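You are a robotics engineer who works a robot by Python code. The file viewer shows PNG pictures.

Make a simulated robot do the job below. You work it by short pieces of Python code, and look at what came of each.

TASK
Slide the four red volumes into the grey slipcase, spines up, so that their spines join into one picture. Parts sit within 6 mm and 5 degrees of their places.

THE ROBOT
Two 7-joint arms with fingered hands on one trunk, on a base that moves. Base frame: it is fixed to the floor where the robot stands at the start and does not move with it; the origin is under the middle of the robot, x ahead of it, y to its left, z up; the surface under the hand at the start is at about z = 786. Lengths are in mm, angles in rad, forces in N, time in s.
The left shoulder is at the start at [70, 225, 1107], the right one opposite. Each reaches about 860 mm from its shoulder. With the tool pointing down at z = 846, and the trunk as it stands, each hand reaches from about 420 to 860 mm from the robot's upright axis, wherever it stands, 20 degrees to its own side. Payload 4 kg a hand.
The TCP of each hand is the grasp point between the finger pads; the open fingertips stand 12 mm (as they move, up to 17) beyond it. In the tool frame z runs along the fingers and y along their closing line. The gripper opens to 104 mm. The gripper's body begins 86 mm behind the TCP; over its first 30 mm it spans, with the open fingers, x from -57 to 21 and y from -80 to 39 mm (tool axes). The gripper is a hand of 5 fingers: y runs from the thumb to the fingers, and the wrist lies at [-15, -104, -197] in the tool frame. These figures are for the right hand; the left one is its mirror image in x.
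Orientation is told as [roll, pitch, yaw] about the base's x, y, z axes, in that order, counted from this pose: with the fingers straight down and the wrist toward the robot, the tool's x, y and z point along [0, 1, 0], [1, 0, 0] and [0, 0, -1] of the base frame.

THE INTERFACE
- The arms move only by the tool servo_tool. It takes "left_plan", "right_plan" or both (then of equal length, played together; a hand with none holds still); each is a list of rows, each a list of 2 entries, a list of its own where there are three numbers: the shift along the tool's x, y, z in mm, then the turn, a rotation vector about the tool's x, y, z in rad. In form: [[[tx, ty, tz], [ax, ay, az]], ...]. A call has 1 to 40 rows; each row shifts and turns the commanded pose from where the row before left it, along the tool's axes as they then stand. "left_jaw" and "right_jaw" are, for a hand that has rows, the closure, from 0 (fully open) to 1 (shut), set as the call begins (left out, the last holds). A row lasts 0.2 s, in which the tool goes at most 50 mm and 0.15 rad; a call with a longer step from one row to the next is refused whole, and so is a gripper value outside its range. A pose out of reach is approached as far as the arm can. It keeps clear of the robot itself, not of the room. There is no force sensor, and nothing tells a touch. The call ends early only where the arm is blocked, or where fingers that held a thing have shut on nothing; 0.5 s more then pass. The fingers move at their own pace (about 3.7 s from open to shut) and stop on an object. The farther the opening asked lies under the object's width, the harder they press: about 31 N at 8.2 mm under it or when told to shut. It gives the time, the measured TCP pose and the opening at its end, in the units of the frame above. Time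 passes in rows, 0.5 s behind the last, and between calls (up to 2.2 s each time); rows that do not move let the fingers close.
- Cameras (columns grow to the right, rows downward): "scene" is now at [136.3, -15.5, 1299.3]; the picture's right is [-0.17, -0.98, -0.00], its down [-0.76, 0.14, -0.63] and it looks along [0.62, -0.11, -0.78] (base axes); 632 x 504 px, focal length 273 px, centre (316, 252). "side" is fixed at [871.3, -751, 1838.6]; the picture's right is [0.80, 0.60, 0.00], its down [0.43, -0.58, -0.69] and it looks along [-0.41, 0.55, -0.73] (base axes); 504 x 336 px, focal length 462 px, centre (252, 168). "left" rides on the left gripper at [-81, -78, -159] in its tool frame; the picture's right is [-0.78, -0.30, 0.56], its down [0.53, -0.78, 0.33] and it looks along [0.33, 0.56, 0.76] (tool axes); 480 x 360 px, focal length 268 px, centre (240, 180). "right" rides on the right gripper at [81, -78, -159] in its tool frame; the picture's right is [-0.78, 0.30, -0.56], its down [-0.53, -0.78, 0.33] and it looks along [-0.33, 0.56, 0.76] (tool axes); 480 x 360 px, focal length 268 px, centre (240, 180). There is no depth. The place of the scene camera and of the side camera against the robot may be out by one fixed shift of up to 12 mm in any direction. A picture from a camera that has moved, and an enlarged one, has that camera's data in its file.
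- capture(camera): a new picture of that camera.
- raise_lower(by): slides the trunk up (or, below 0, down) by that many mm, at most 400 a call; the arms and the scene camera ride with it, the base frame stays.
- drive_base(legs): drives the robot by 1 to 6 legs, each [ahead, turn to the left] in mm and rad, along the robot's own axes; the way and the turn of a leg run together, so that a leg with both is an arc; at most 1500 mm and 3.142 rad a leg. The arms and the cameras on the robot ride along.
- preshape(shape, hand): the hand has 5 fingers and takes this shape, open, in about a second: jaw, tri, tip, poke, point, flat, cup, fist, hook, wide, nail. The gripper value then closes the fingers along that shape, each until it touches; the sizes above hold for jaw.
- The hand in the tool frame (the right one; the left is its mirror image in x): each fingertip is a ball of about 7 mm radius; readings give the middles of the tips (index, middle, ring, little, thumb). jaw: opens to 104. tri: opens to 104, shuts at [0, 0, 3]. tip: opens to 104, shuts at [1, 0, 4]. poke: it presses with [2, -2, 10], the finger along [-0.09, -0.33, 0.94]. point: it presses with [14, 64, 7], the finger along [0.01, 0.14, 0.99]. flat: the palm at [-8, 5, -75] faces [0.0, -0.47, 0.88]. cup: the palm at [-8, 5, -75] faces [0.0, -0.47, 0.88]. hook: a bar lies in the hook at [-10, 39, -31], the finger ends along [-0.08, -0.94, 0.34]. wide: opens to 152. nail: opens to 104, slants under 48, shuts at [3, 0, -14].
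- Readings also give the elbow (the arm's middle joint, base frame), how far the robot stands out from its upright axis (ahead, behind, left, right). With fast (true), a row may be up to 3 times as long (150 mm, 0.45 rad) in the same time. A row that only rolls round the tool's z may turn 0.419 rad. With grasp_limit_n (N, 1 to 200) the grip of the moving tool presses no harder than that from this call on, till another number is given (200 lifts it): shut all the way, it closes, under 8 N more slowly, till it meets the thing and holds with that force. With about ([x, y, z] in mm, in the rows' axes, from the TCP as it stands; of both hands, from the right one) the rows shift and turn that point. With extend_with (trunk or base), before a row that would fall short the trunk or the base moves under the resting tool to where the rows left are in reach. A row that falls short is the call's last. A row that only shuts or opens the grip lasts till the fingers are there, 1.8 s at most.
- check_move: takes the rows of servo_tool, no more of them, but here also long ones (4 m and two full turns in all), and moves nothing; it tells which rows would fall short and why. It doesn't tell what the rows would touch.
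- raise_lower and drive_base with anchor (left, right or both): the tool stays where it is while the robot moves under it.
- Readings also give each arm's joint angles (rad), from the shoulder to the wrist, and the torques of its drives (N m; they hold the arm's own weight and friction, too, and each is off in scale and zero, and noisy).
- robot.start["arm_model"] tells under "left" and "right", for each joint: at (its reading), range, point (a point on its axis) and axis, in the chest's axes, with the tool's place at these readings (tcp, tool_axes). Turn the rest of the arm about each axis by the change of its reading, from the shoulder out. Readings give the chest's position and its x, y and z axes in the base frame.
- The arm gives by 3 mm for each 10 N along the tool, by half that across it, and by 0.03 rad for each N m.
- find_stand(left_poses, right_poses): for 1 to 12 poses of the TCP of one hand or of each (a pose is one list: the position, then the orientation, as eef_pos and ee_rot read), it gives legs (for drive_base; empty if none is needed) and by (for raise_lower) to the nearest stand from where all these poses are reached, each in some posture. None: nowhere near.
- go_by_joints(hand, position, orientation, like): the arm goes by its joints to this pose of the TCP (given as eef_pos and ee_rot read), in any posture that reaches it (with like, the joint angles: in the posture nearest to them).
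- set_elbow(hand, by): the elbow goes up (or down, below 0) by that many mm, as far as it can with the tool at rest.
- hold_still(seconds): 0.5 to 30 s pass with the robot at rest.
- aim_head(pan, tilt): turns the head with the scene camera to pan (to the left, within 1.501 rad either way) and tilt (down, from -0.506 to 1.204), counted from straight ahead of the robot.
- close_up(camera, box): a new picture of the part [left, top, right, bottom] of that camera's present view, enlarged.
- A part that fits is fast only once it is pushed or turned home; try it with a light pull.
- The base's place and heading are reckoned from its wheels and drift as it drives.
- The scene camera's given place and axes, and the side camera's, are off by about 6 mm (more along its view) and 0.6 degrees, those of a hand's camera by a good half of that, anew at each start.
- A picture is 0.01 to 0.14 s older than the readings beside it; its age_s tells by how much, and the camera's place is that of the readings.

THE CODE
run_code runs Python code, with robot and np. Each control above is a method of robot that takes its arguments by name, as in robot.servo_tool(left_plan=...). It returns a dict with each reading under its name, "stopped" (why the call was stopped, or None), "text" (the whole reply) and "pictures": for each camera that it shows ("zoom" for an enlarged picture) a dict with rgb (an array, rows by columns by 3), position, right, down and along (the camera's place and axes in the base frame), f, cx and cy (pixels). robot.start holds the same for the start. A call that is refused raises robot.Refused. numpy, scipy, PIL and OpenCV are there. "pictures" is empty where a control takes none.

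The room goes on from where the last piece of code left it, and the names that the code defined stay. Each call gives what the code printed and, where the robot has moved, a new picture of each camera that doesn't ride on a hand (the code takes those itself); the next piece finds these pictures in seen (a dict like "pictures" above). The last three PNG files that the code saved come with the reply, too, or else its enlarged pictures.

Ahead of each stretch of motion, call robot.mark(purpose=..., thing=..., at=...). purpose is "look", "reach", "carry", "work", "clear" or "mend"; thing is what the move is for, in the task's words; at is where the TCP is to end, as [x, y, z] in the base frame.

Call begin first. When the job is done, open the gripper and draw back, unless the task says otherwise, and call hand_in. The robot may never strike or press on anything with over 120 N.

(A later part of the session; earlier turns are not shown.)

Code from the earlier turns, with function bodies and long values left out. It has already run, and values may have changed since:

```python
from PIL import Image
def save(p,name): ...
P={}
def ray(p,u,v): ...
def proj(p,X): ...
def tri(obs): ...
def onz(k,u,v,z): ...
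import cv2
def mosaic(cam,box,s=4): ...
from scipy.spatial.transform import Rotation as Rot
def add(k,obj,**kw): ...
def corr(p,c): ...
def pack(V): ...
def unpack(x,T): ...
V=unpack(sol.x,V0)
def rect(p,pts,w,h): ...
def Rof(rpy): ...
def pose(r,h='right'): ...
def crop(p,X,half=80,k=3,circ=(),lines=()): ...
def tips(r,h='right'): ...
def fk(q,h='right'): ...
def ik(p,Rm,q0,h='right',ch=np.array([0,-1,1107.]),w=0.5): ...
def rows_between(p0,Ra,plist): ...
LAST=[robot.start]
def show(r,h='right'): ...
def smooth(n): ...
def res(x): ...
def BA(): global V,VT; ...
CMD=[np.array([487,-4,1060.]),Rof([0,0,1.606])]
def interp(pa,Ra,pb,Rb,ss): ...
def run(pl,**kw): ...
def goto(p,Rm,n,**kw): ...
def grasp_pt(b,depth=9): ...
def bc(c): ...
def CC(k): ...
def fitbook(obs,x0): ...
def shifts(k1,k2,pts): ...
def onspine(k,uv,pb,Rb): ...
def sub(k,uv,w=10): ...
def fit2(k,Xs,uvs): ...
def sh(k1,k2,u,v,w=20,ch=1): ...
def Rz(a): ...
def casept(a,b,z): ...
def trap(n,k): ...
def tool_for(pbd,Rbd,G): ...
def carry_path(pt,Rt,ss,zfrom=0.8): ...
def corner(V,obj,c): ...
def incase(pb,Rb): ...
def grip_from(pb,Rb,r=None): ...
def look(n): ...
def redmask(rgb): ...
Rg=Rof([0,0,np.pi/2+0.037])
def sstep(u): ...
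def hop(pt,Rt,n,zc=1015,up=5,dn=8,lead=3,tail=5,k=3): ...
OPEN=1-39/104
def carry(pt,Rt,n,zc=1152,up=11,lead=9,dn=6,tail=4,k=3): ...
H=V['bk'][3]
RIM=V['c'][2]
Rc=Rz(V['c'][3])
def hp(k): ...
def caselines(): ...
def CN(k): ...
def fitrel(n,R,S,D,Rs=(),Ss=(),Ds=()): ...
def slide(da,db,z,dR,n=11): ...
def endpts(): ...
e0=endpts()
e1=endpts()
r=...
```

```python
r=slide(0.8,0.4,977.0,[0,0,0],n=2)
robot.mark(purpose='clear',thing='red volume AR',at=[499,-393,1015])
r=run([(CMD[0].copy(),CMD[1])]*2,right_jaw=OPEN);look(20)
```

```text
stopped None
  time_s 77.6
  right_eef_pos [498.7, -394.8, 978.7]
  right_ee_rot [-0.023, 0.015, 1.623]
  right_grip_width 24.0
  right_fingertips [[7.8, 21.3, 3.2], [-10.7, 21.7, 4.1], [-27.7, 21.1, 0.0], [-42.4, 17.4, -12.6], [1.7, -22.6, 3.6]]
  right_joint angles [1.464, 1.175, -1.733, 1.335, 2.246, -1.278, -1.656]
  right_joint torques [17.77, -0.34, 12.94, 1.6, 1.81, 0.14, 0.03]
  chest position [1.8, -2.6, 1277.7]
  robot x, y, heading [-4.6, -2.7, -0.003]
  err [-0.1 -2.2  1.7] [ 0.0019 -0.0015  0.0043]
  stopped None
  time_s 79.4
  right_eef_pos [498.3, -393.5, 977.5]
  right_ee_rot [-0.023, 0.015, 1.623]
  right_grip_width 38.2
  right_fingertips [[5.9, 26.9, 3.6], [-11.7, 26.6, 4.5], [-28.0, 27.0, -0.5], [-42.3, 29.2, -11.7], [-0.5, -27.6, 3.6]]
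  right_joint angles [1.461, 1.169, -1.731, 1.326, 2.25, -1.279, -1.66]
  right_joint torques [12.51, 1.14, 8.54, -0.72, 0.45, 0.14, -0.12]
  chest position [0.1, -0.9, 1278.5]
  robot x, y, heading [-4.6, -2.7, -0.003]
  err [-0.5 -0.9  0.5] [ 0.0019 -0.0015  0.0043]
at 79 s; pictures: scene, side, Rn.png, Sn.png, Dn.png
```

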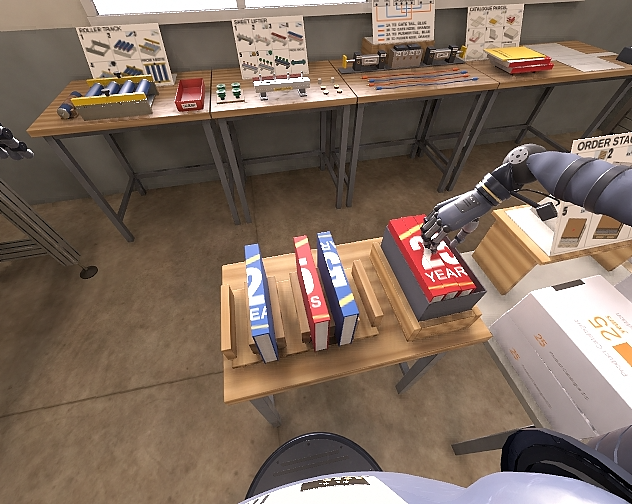

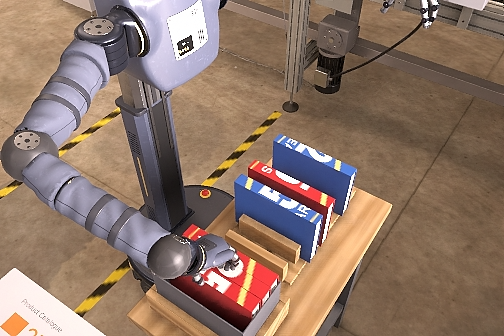

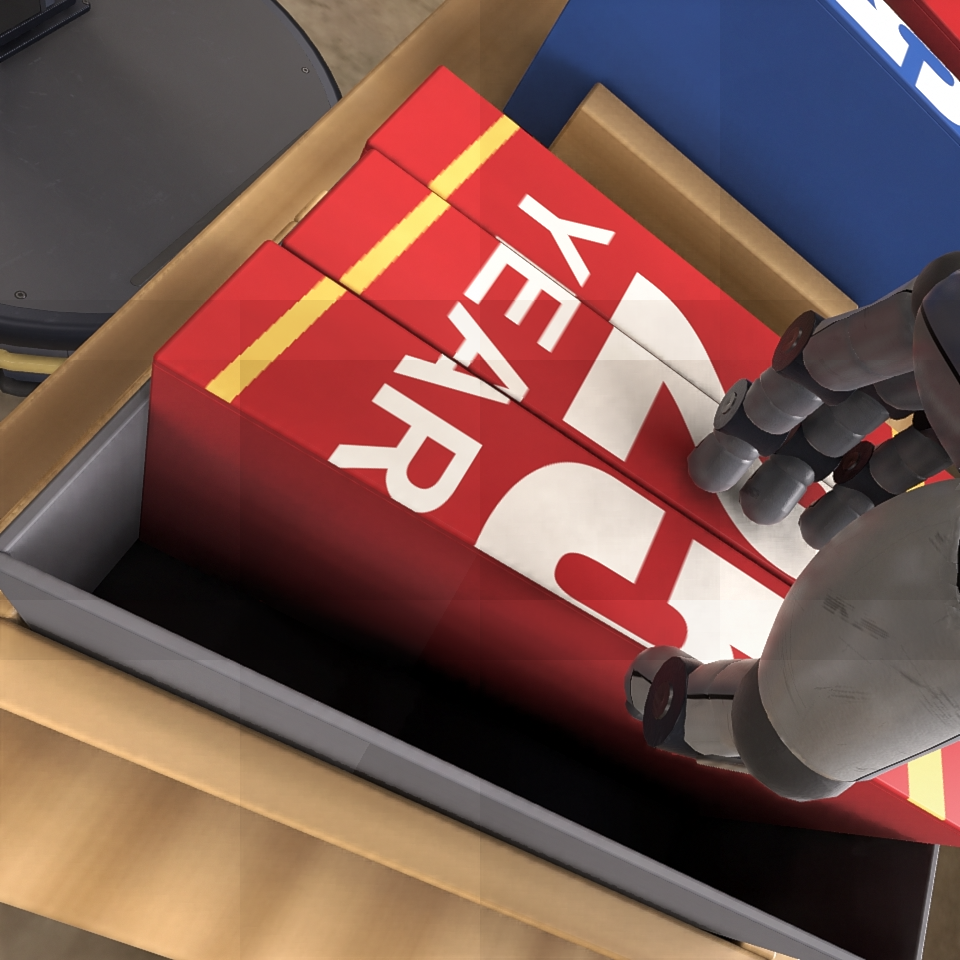

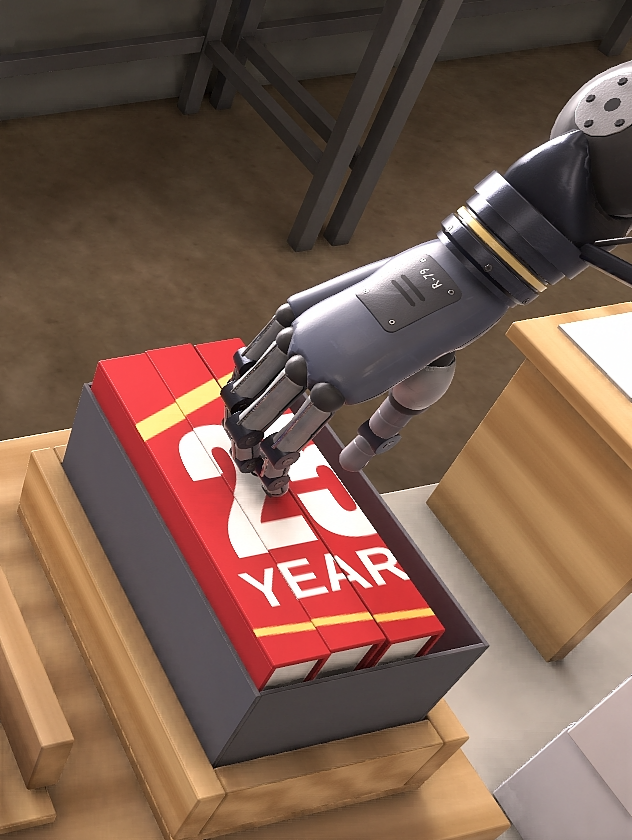

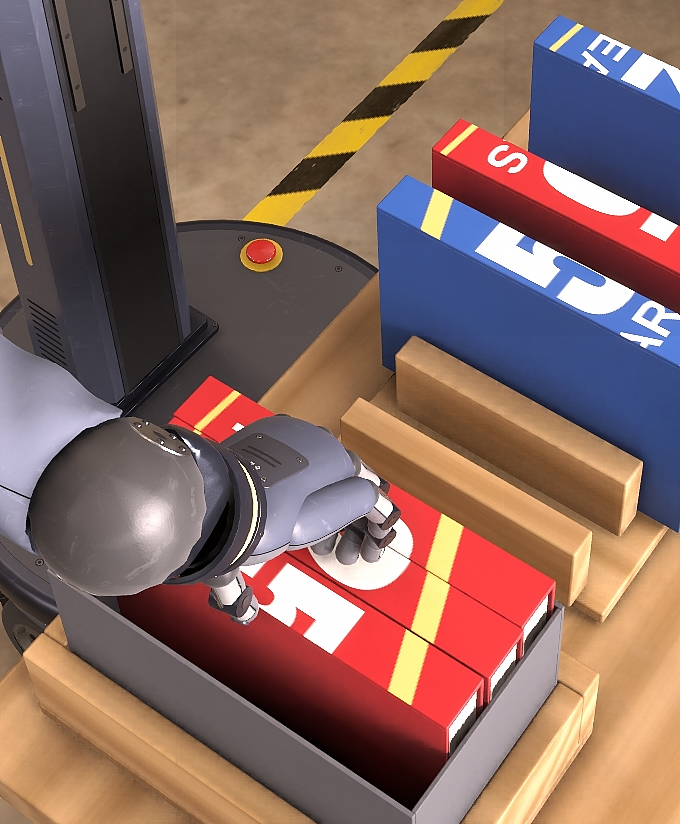

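```python
pA,RA=fitrel(20,dict(NL=(270,240),NR=(154,357),NRb=(139,542)),dict(FL=(194,346),FR=(240,338),NL=(389,643),NR=(445,630)),dict(FL=(484,679),FR=(447,728)),Rs=[('hY','NL',(442,66))])
V['hA']=np.r_[pA,Rot.from_matrix(RA).as_rotvec()]
g=grasp_pt('b4',7)+[0,0.7,0];print(g)
pl=hop(g,Rg,12,zc=1020,up=4,lead=2,k=4,tail=4,dn=7)
c=robot.check_move(right_plan=rows_between(CMD[0],CMD[1],pl));print(c['text'])
if 'every row' in c['text']:
    robot.mark(purpose='reach',thing='red volume S',at=g.tolist())
    r=run(pl)
    P['R21']=mosaic('right',[0,40,320,360],3);save(P['R21'],'Rn.png')
    P['S21']=mosaic('scene',[260,200,500,350],4);save(P['S21'],'Sn.png')
    P['D21']=mosaic('side',[140,130,310,336],4);save(P['D21'],'Dn.png')
```

```text
book [ 501.5363 -395.5592  965.4088   -0.0014   -0.0017    0.0355] res [-0.8  0.1  0.7 -0.2 -0.2 -0.1 -0.  -0.9  0.6 -0.5 -0.2 -0.1  0.5 -0.5 -0.6  0.7  1.  -0.  -0.1  0.8 -0.6 -0.4  0.1 -0.3  0.4  0.5  1.8 -0.1 -2.6
 -0.1]
   FL [118.1   0.2 965.6]   FR [118.  -33.1 965.6]   NL [-121.1    1.1  965.2]   NR [-121.3  -32.2  965.2]
   FLb [118.4  -0.1 796.4]   FRb [118.3 -33.3 796.4]   NLb [-120.8    0.8  795.9]   NRb [-121.   -32.4  796. ]
  in hand [-2.8448 -2.0437 12.1918]
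[486.2137 -65.4567 955.4789]
every row is in reach
right fingertips at the last pose, as now bent (base frame): [[479.0, -39.0, 951.0], [496.0, -38.0, 951.0], [513.0, -38.0, 955.0], [528.0, -35.0, 967.0], [487.0, -94.0, 952.0]]
  stopped None
  time_s 83.4
  right_eef_pos [485.1, -66.0, 954.7]
  right_ee_rot [-0.004, 0.0, 1.608]
  right_grip_width 38.2
  right_fingertips [[5.5, 25.7, 4.3], [-11.7, 26.6, 4.5], [-28.0, 27.0, -0.5], [-42.3, 29.2, -11.7], [-0.5, -27.6, 3.6]]
  right_joint angles [1.503, 0.667, -1.861, 1.691, 1.962, -0.74, -0.84]
  right_joint torques [17.24, 0.68, 9.05, 0.81, 0.41, 0.65, 0.03]
  chest position [-0.4, -0.7, 1277.6]
  robot x, y, heading [-4.6, -2.7, -0.003]
  err [-1.1 -0.5 -0.8] [ 0.0001 -0.004   0.0002]
at 83 s; pictures: scene, side, Rn.png, Sn.png, Dn.png
```

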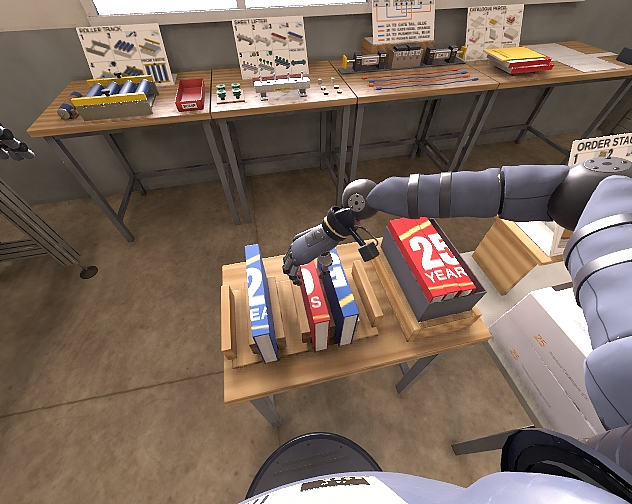

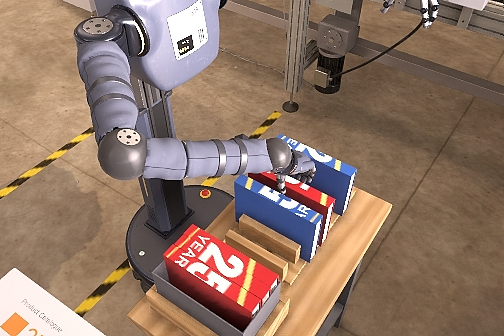

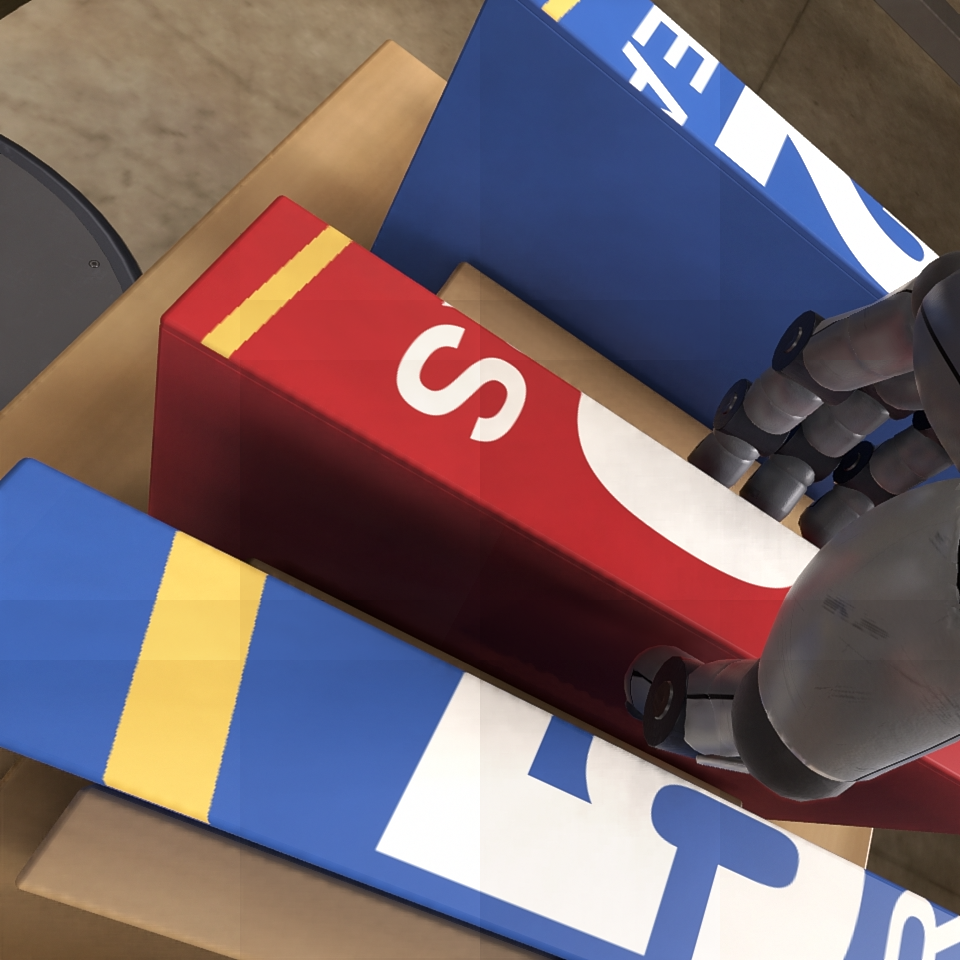

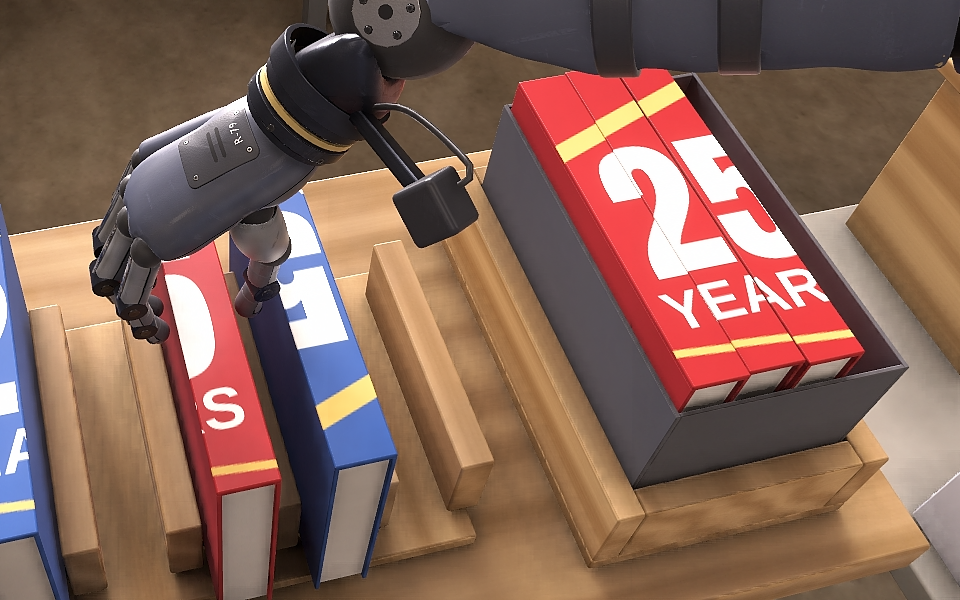

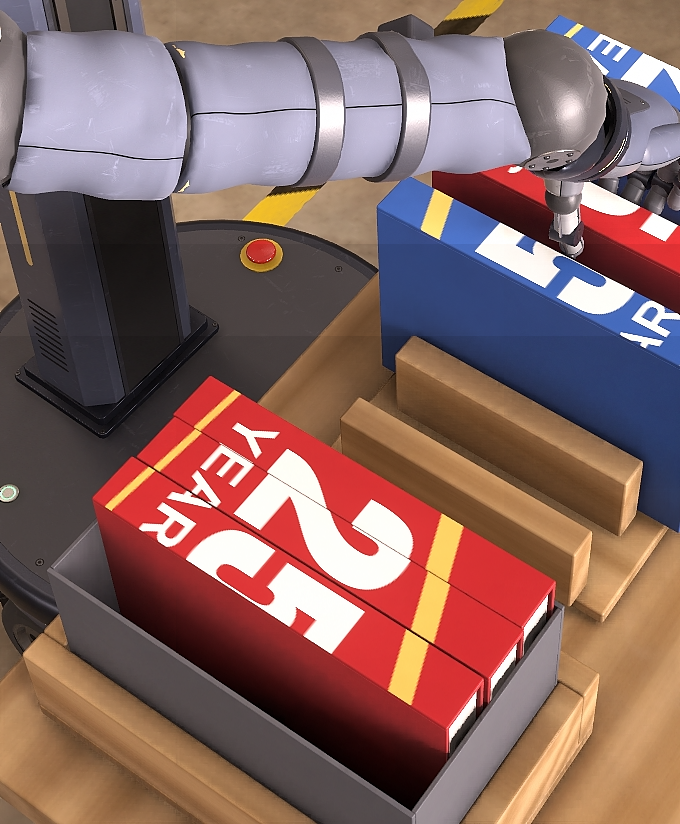

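```python
r=run([(CMD[0].copy(),CMD[1])]*2,right_jaw=1.0)
pt=casept(-5.5,-56,RIM+8+H-5);Rt=Rof([-0.018,0.010,np.pi/2+V['c'][3]+0.010])
pl=carry(pt,Rt,14,k=5,tail=5)
c=robot.check_move(right_plan=rows_between(CMD[0],CMD[1],pl));print(c['text'])
if 'every row' in c['text'] and 20<r['right_grip_width']<34:
    robot.mark(purpose='carry',thing='red volume S',at=casept(-5.5,-50,978).tolist())
    r=run(pl);look(22)
    P['S22']=mosaic('scene',[365,130,560,340],4);save(P['S22'],'Sn.png')
```

```text
stopped None
  time_s 84.5
  right_eef_pos [485.5, -66.2, 954.3]
  right_ee_rot [-0.005, -0.002, 1.611]
  right_grip_width 24.4
  right_fingertips [[5.7, 21.0, 4.1], [-9.4, 21.5, 4.0], [-28.4, 22.9, -0.1], [-42.3, 18.1, -11.6], [0.2, -20.7, 2.7]]
  right_joint angles [1.501, 0.667, -1.861, 1.689, 1.963, -0.74, -0.846]
  right_joint torques [16.49, 0.27, 9.36, 1.09, 0.66, 0.57, 0.12]
  chest position [-0.0, -0.8, 1277.6]
  robot x, y, heading [-4.6, -2.7, -0.003]
  err [-0.7 -0.7 -1.2] [ 0.0022 -0.0049  0.0032]
every row is in reach
right fingertips at the last pose, as now bent (base frame): [[492.0, -415.0, 1108.0], [508.0, -414.0, 1109.0], [526.0, -412.0, 1113.0], [541.0, -415.0, 1125.0], [501.0, -457.0, 1110.0]]
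  stopped None
  time_s 91.1
  right_eef_pos [500.0, -435.6, 1114.0]
  right_ee_rot [-0.017, 0.013, 1.616]
  right_grip_width 23.8
  right_fingertips [[5.7, 21.0, 4.1], [-11.5, 21.7, 3.7], [-26.6, 21.5, -0.1], [-42.3, 18.1, -11.6], [0.2, -20.7, 2.7]]
  right_joint angles [1.726, 1.208, -1.681, 1.244, 2.244, -1.606, -1.562]
  right_joint torques [18.6, -3.18, 12.66, -0.56, 1.52, -0.06, 0.06]
  chest position [2.6, -0.8, 1277.4]
  robot x, y, heading [-4.6, -2.7, -0.003]
  err [0.8 0.1 1.7] [-0.003   0.0009 -0.0041]
at 91 s; pictures: scene, side, Rn.png, Dn.png, Sn.png
```

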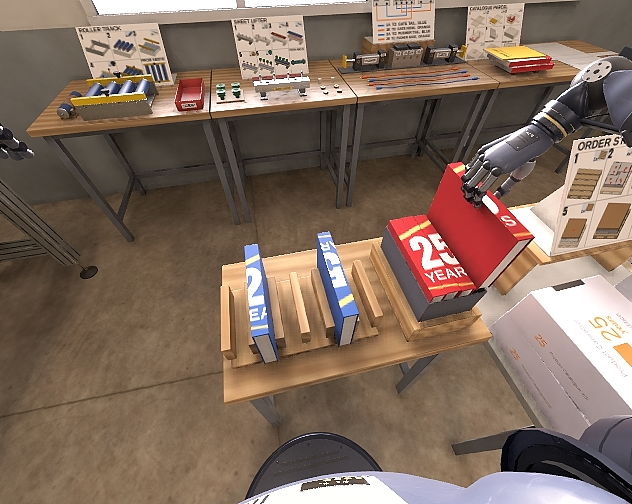

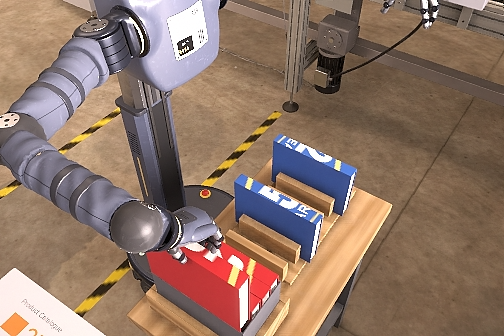

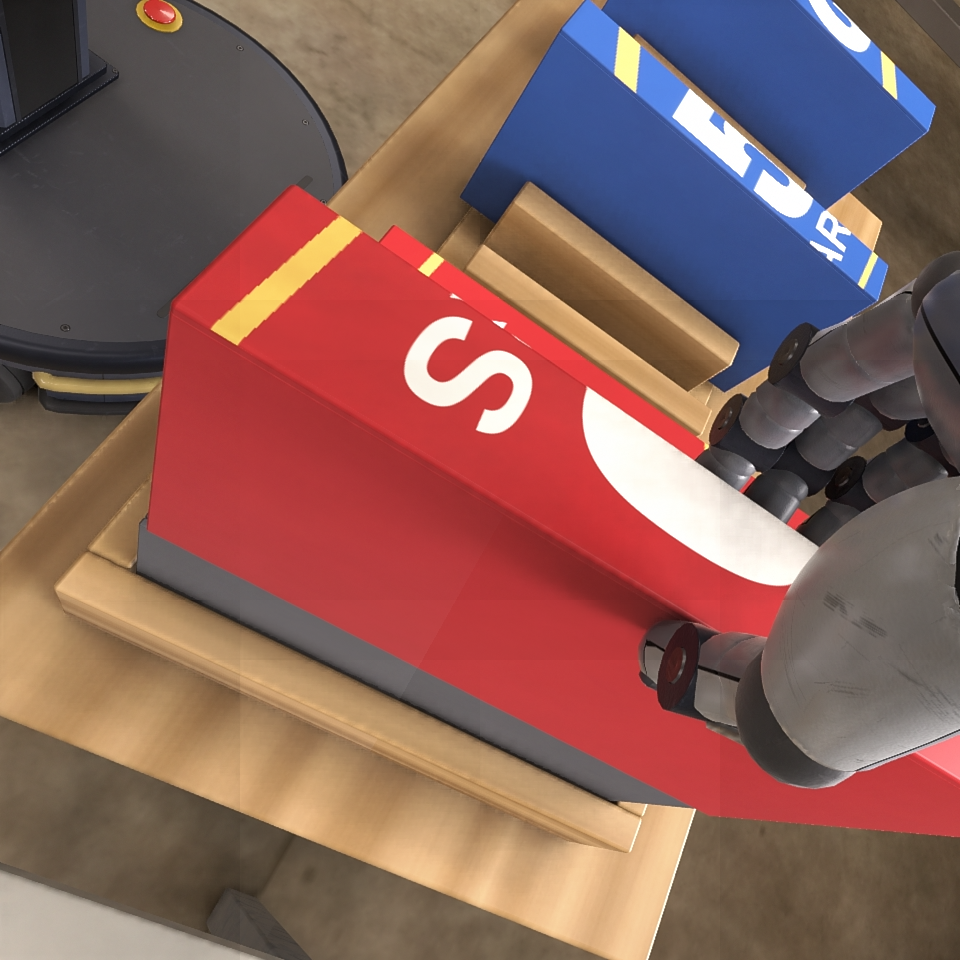

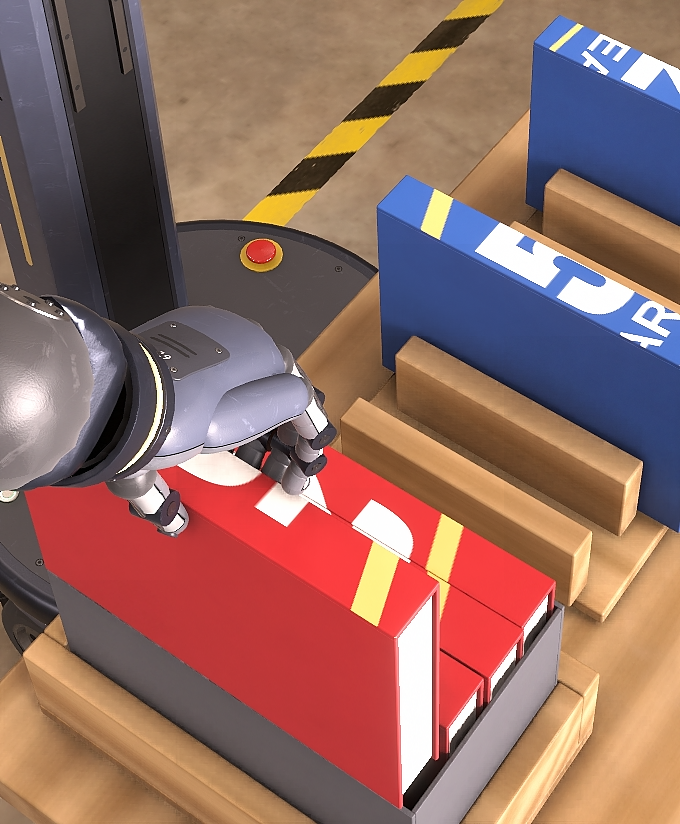

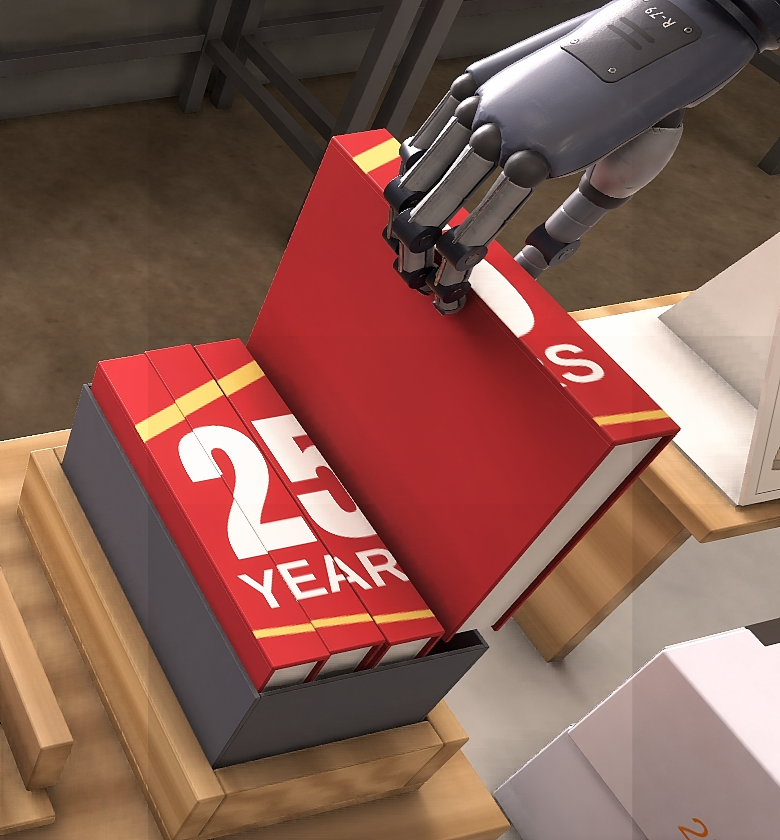

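```python
DC=dict(FL=(563,607),FR=(414,818))
pb,Rb=fitrel(22,dict(NL=(294,183),NR=(172,303),NRb=(147,531),FRb=(713,816)),dict(FL=(333,137),FR=(384,128),NL=(614,444),NR=(681,429),NLb=(447,641),NRb=(496,630)),dict(FL=(439,582),FR=(396,638),NRb=(44,565),FRb=(401,810),FLb=(437,757)),Rs=[('c','NR',(139,525)),('hY','NL',(393,225))])
print(proj(CC('D22'),corner(V,'c','FR')))
Image.fromarray(np.hstack([crop(P['D22'],(420,784),40,6),crop(P['S22'],(470,635),40,6),crop(P['D21'],(420,784),40,6)])).save('t.png')
```

```text
book [ 503.583  -435.5718 1119.3498   -0.0113   -0.0046    0.0345] res [-0.4  0.1  0.3 -0.2 -0.3  0.  -2.   0.   0.5  0.5  1.3 -1.  -0.7 -0.5  1.   0.4  0.5 -2.2 -0.2 -0.4 -2.7  0.7  1.6  0.   1.   0.  -0.2  1.9 -0.2
  0.6  0.3 -0.6 -0.9 -1.   1.8  2.6 -1.1 -0.9  1.2  0.3  0.7 -0.  -2.1 -0.1]
   FL [ 118.6  -40.  1119.7]   FR [ 118.4  -73.3 1120.1]   NL [-120.6  -38.9 1118.6]   NR [-120.8  -72.1 1119. ]
   FLb [119.3 -42.  950.5]   FRb [119.2 -75.2 950.8]   NLb [-119.9  -40.8  949.4]   NRb [-120.1  -74.   949.8]
  in hand [-3.671  -0.2033 -5.286 ]
[411.0762 818.432 ]
at 91 s; pictures: t.png
```

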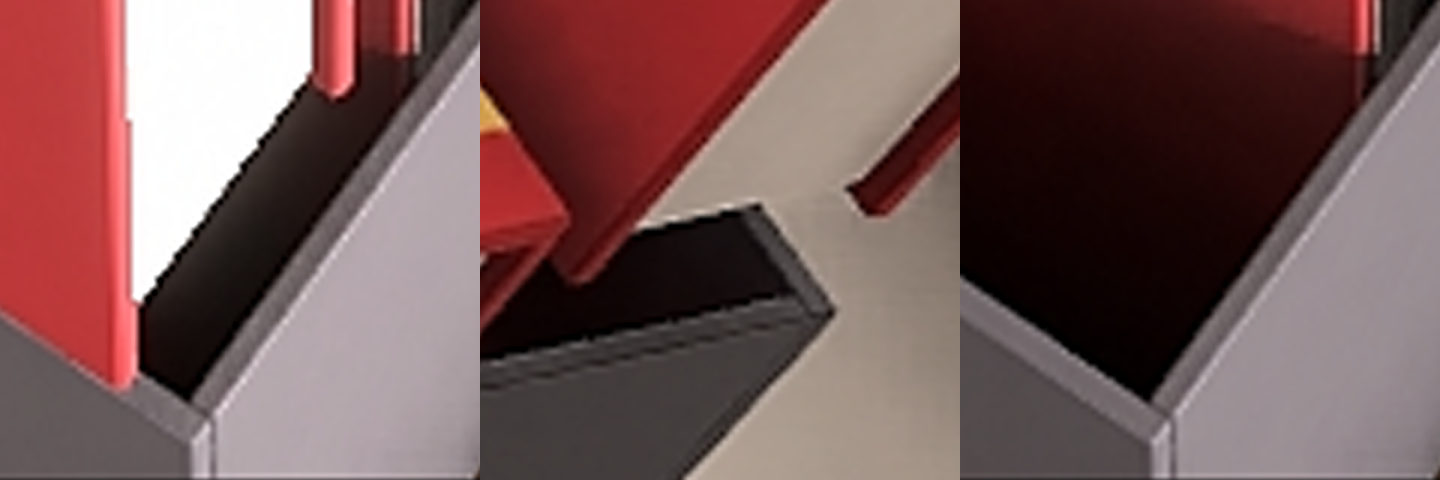

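```python
DC=dict(FL=(563,607),FR=(412.5,817.7))
G=grip_from(pb,Rb)
pt,Rt=tool_for(casept(0,-49.5,RIM+3.5+H),Rz(V['c'][3]-0.002),G);print(pt-CMD[0],Rot.from_matrix(Rt@CMD[1].T).as_rotvec())
r=run(interp(CMD[0],CMD[1],pt,Rt,[.3,.7,.95,1]));look(23)
P['S23']=mosaic('scene',[365,130,560,340],4);save(P['S23'],'Sn.png')
```

```text
[ 1.6318  6.7326 -4.8325] [ 0.0082  0.0057 -0.0012]
  stopped None
  time_s 92.0
  right_eef_pos [501.2, -429.6, 1108.1]
  right_ee_rot [-0.015, 0.002, 1.617]
  right_grip_width 23.7
  right_fingertips [[7.0, 20.6, 4.3], [-11.5, 21.7, 3.7], [-27.9, 22.0, 0.1], [-42.3, 18.1, -11.6], [0.2, -20.7, 2.7]]
  right_joint angles [1.71, 1.201, -1.679, 1.246, 2.255, -1.59, -1.56]
  right_joint torques [18.24, -2.65, 12.2, -0.74, 1.62, 0.06, 0.05]
  chest position [2.5, -0.7, 1277.4]
  robot x, y, heading [-4.6, -2.7, -0.003]
  err [ 0.4 -0.7  0.6] [-0.0003 -0.0023 -0.0019]
at 92 s; pictures: scene, side, Rn.png, Dn.png, Sn.png
```

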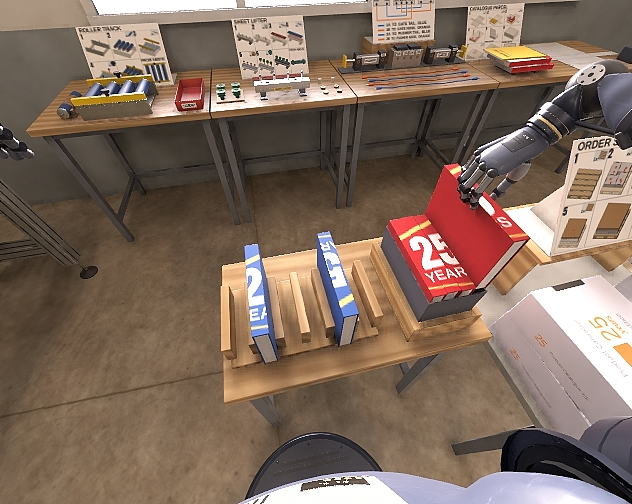

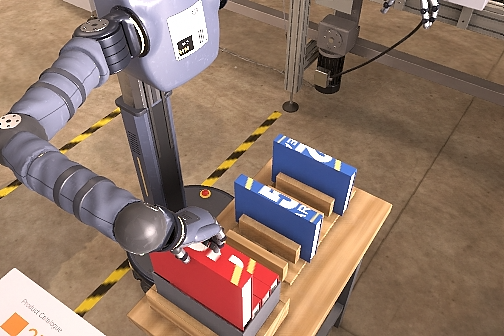

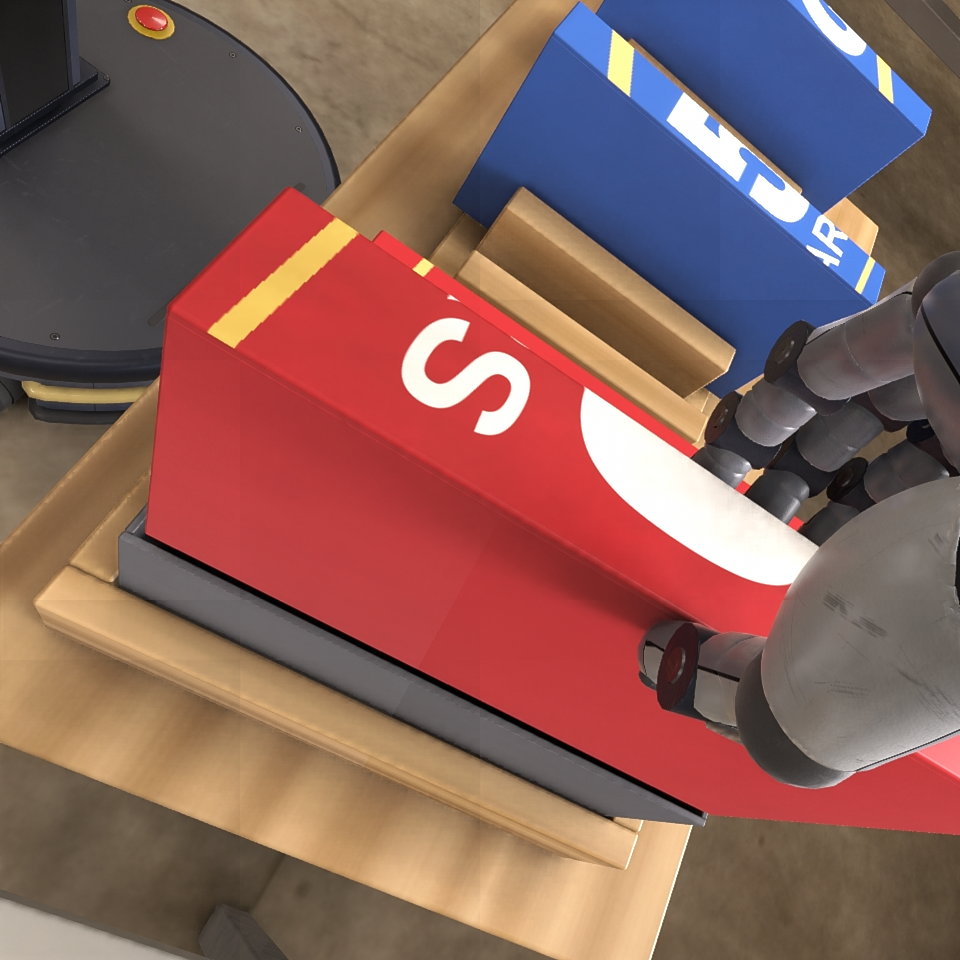

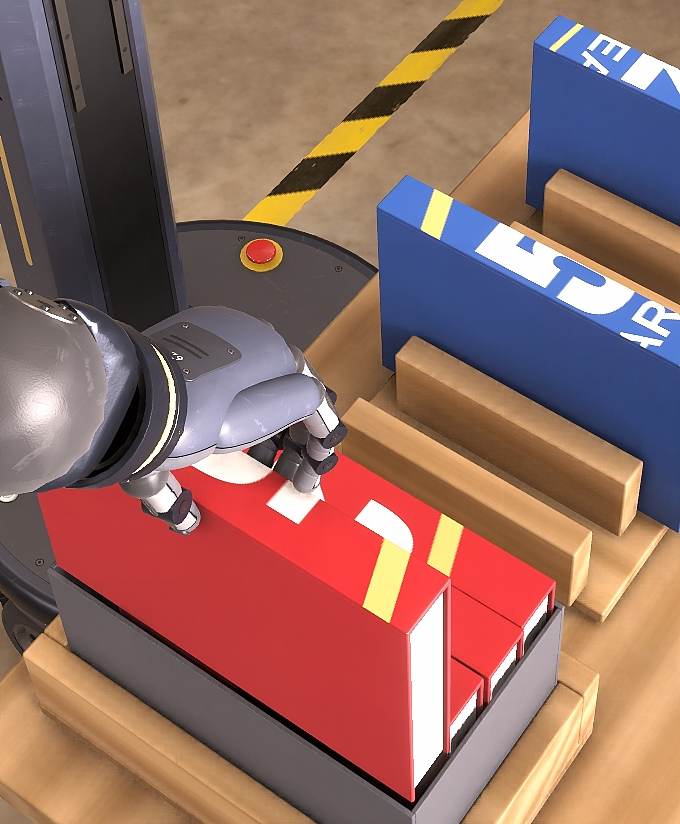

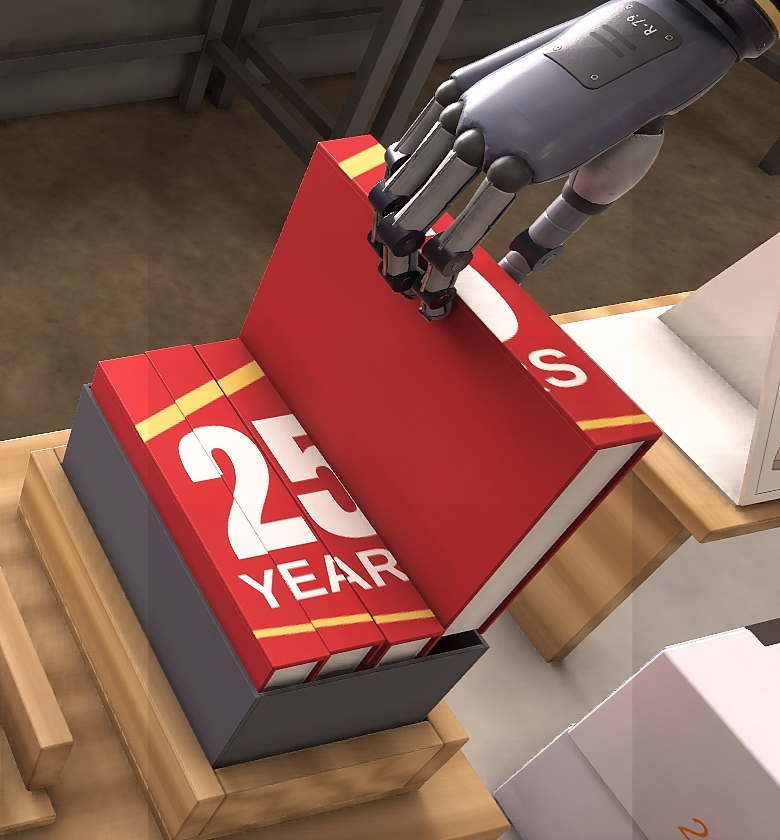

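```python
pb,Rb=fitrel(23,dict(NL=(290,186),NR=(168,306),NRb=(145,534),FRb=(706,815)),dict(FL=(319,142),FR=(369,134),NL=(595,448),NR=(662,434),NRb=(482,633)),dict(FL=(450,578),FR=(407,634),NRb=(56,564),FRb=(412,803),FLb=(448,753)),Rs=[('c','NR',(118,536)),('c','FR',(705,826)),('hY','NL',(380,230))])
Image.fromarray(np.vstack([np.hstack([crop(P['R23'],(140,535),30,8),crop(P['R23'],(695,815),30,8)]),np.hstack([crop(P['D23'],(55,565),30,8),crop(P['D23'],(412,794),30,8)])])).save('t.png')
```

```text
book [ 505.2697 -429.7584 1114.3162   -0.0058   -0.003     0.0375] res [-1.   0.2  0.6 -0.4 -1.4 -0.7  2.4  0.2 -0.5  2.3 -0.8 -0.   1.5 -1.3 -1.   0.7  1.2  0.9  0.4 -1.2 -1.  -0.2 -0.1  0.4  1.1 -0.8  0.   1.1  0.1
 -0.3  0.2  0.7 -0.1  0.1  1.2  1.  -1.2  0.6  0.4 -1.   0.3 -0.7 -0.8 -0.5]
   FL [ 120.5  -33.9 1114.6]   FR [ 120.4  -67.2 1114.8]   NL [-118.8  -33.5 1113.9]   NR [-118.8  -66.7 1114.1]
   FLb [121.  -34.9 945.3]   FRb [120.9 -68.1 945.5]   NLb [-118.3  -34.5  944.6]   NRb [-118.3  -67.7  944.8]
  in hand [-4.1508 -0.3586 -6.154 ]
at 92 s; pictures: t.png
```

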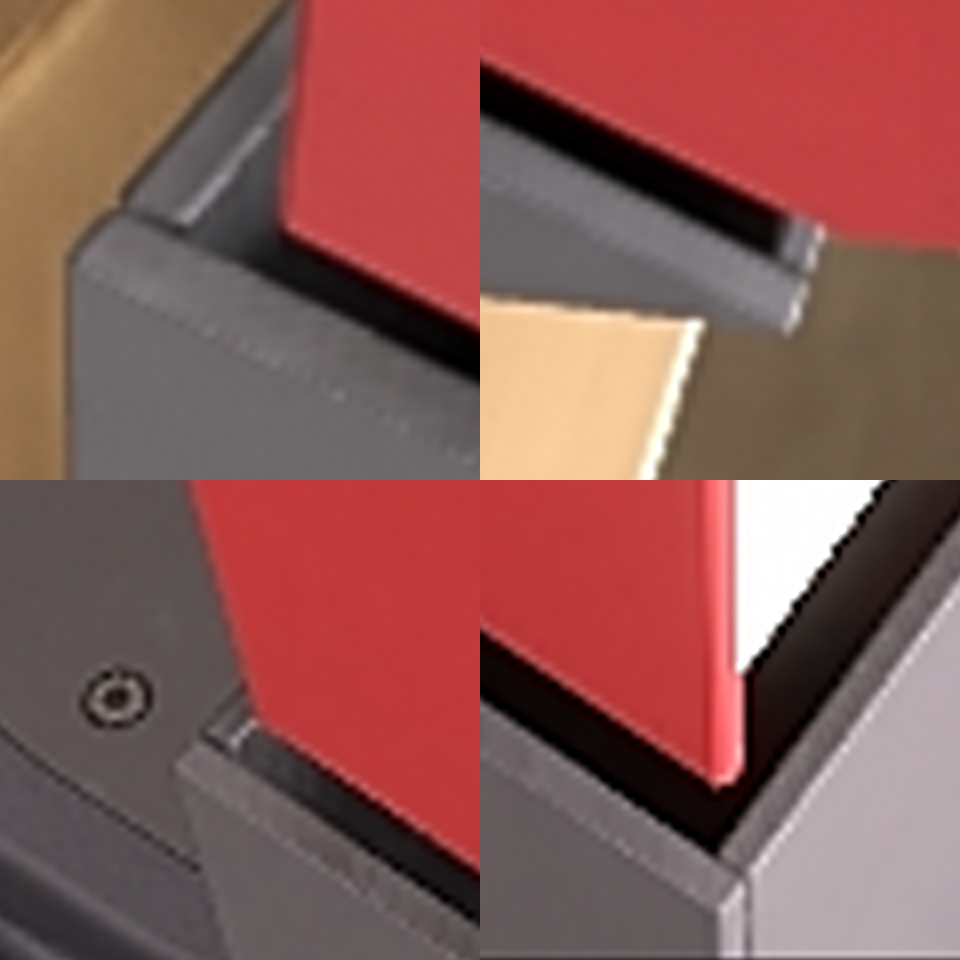

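```python
e0=endpts();print(e0)
off=Rc@np.array([-1.3,0.9,0]);R1_=Rot.from_rotvec([0.003,0,0]).as_matrix()@CMD[1]
r=run([(CMD[0]+off+[0,0,dz],R1_) for dz in [0,-2,-5,-9,-14]]);e1=endpts();print(e1)
if np.linalg.norm(e1-e0)<5 and abs(r['right_eef_pos'][2]-CMD[0][2])<2:
    r=slide(0,0,978,[0.002,0.002,0],n=12)
look(24)
```

```text
[289.5 188. ]
  stopped None
  time_s 93.5
  right_eef_pos [500.4, -426.9, 1093.7]
  right_ee_rot [-0.014, -0.003, 1.617]
  right_grip_width 23.8
  right_fingertips [[7.0, 20.6, 4.3], [-11.5, 21.7, 3.7], [-27.9, 22.0, 0.1], [-42.3, 18.1, -11.6], [0.2, -20.7, 2.7]]
  right_joint angles [1.677, 1.206, -1.679, 1.257, 2.258, -1.564, -1.576]
  right_joint torques [17.67, -2.06, 12.82, -0.32, 1.75, 0.13, 0.07]
  chest position [2.7, -1.0, 1277.4]
  robot x, y, heading [-4.6, -2.7, -0.003]
  err [0.9 1.2 0.2] [ 0.0016 -0.0011 -0.0019]
[289.5 188. ]
  stopped None
  time_s 96.2
  right_eef_pos [498.4, -429.8, 978.9]
  right_ee_rot [-0.014, -0.003, 1.617]
  right_grip_width 23.3
  right_fingertips [[7.0, 20.6, 4.3], [-11.5, 21.7, 3.7], [-28.3, 21.2, -0.1], [-42.3, 18.1, -11.6], [0.2, -20.7, 2.7]]
  right_joint angles [1.454, 1.169, -1.731, 1.204, 2.292, -1.36, -1.756]
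  right_joint torques [18.21, 0.69, 12.09, -0.32, 1.84, -0.43, 0.02]
  chest position [2.6, -1.0, 1276.9]
  robot x, y, heading [-4.6, -2.7, -0.003]
  err [-1.1 -1.7  0.9] [-0.0004 -0.0031 -0.0019]
at 96 s; pictures: scene, side, Rn.png, Sn.png, Dn.png
```

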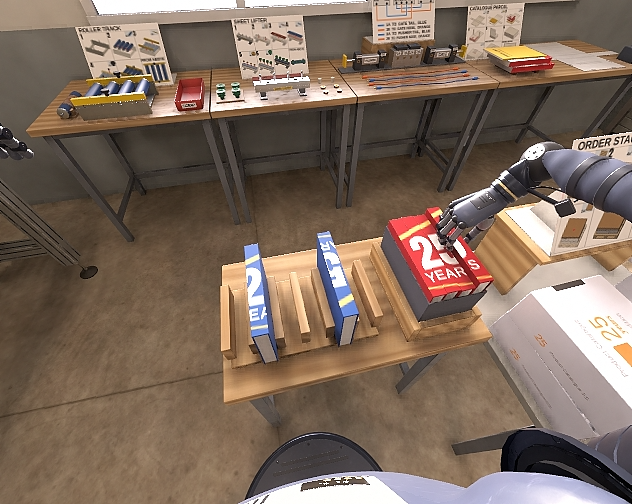

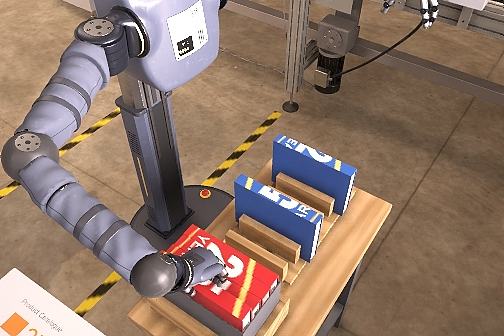

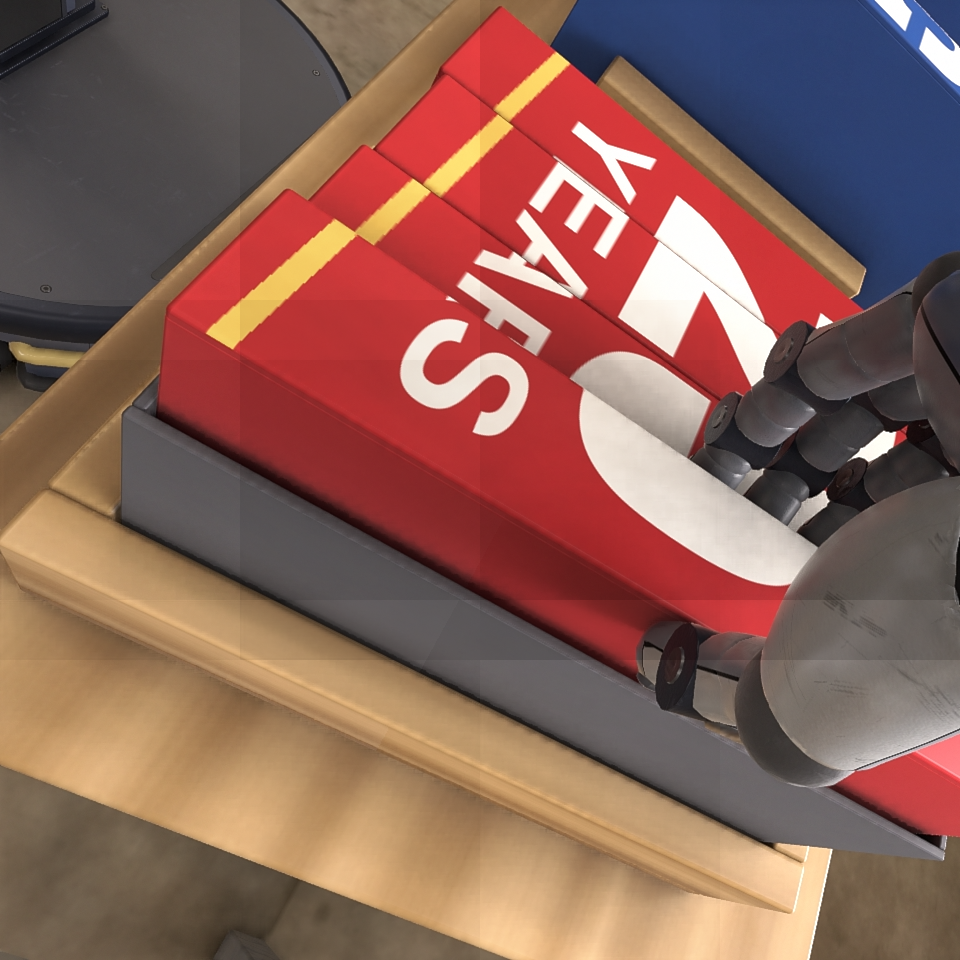

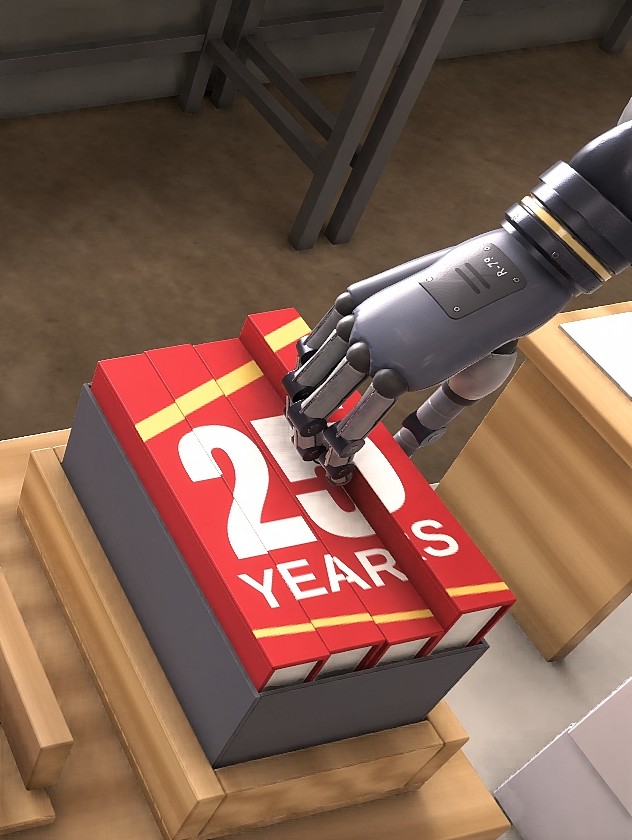

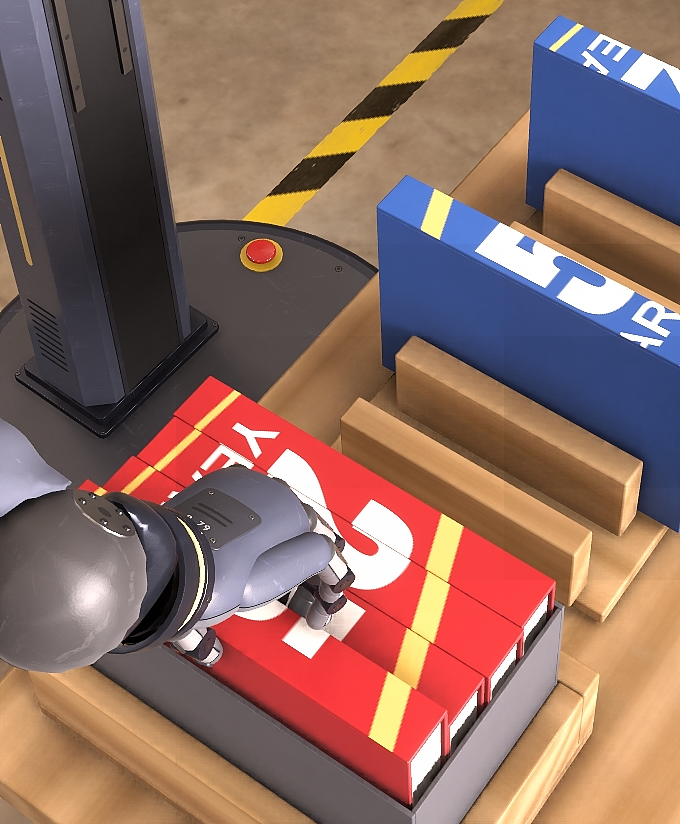

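```python
pe=CMD[0]+[0,0,160]
robot.mark(purpose='clear',thing='red volume S',at=pe.tolist())
r=run([(CMD[0].copy(),CMD[1])]*2,right_jaw=OPEN)
z=robot.capture(camera='right')['pictures']['right'];save(z,'r.png')
if r['right_grip_width']>36:
    r=goto(pe,CMD[1],9,right_jaw=0.0)
look(25)
```

```text
stopped None
  time_s 97.6
  right_eef_pos [498.8, -426.6, 979.4]
  right_ee_rot [-0.014, -0.003, 1.619]
  right_grip_width 39.2
  right_fingertips [[6.3, 26.1, 4.0], [-11.2, 27.4, 4.0], [-27.9, 26.4, -0.2], [-43.0, 28.8, -11.5], [0.0, -27.9, 3.2]]
  right_joint angles [1.454, 1.168, -1.73, 1.204, 2.292, -1.361, -1.752]
  right_joint torques [13.68, 2.27, 7.94, -0.67, 0.62, -0.15, -0.02]
  chest position [1.1, -0.0, 1277.5]
  robot x, y, heading [-4.6, -2.7, -0.003]
  err [-0.7  1.5  1.4] [-0.0004 -0.0031  0.0001]
  stopped None
  time_s 100.4
  right_eef_pos [501.2, -427.6, 1138.5]
  right_ee_rot [-0.014, -0.003, 1.617]
  right_grip_width 94.8
  right_fingertips [[5.8, 58.1, 1.5], [-10.9, 58.4, 4.2], [-27.5, 58.5, 0.4], [-43.0, 57.1, -19.3], [-0.1, -60.8, 0.6]]
  right_joint angles [1.777, 1.189, -1.682, 1.229, 2.269, -1.646, -1.524]
  right_joint torques [13.41, -3.4, 8.3, -0.82, 0.7, 0.04, -0.06]
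  chest position [0.7, -0.1, 1276.2]
  robot x, y, heading [-4.6, -2.7, -0.003]
  err [1.7 0.5 0.5] [-0.0004 -0.0031 -0.0019]
at 102 s; pictures: scene, side, Rn.png, Sn.png, Dn.png
```

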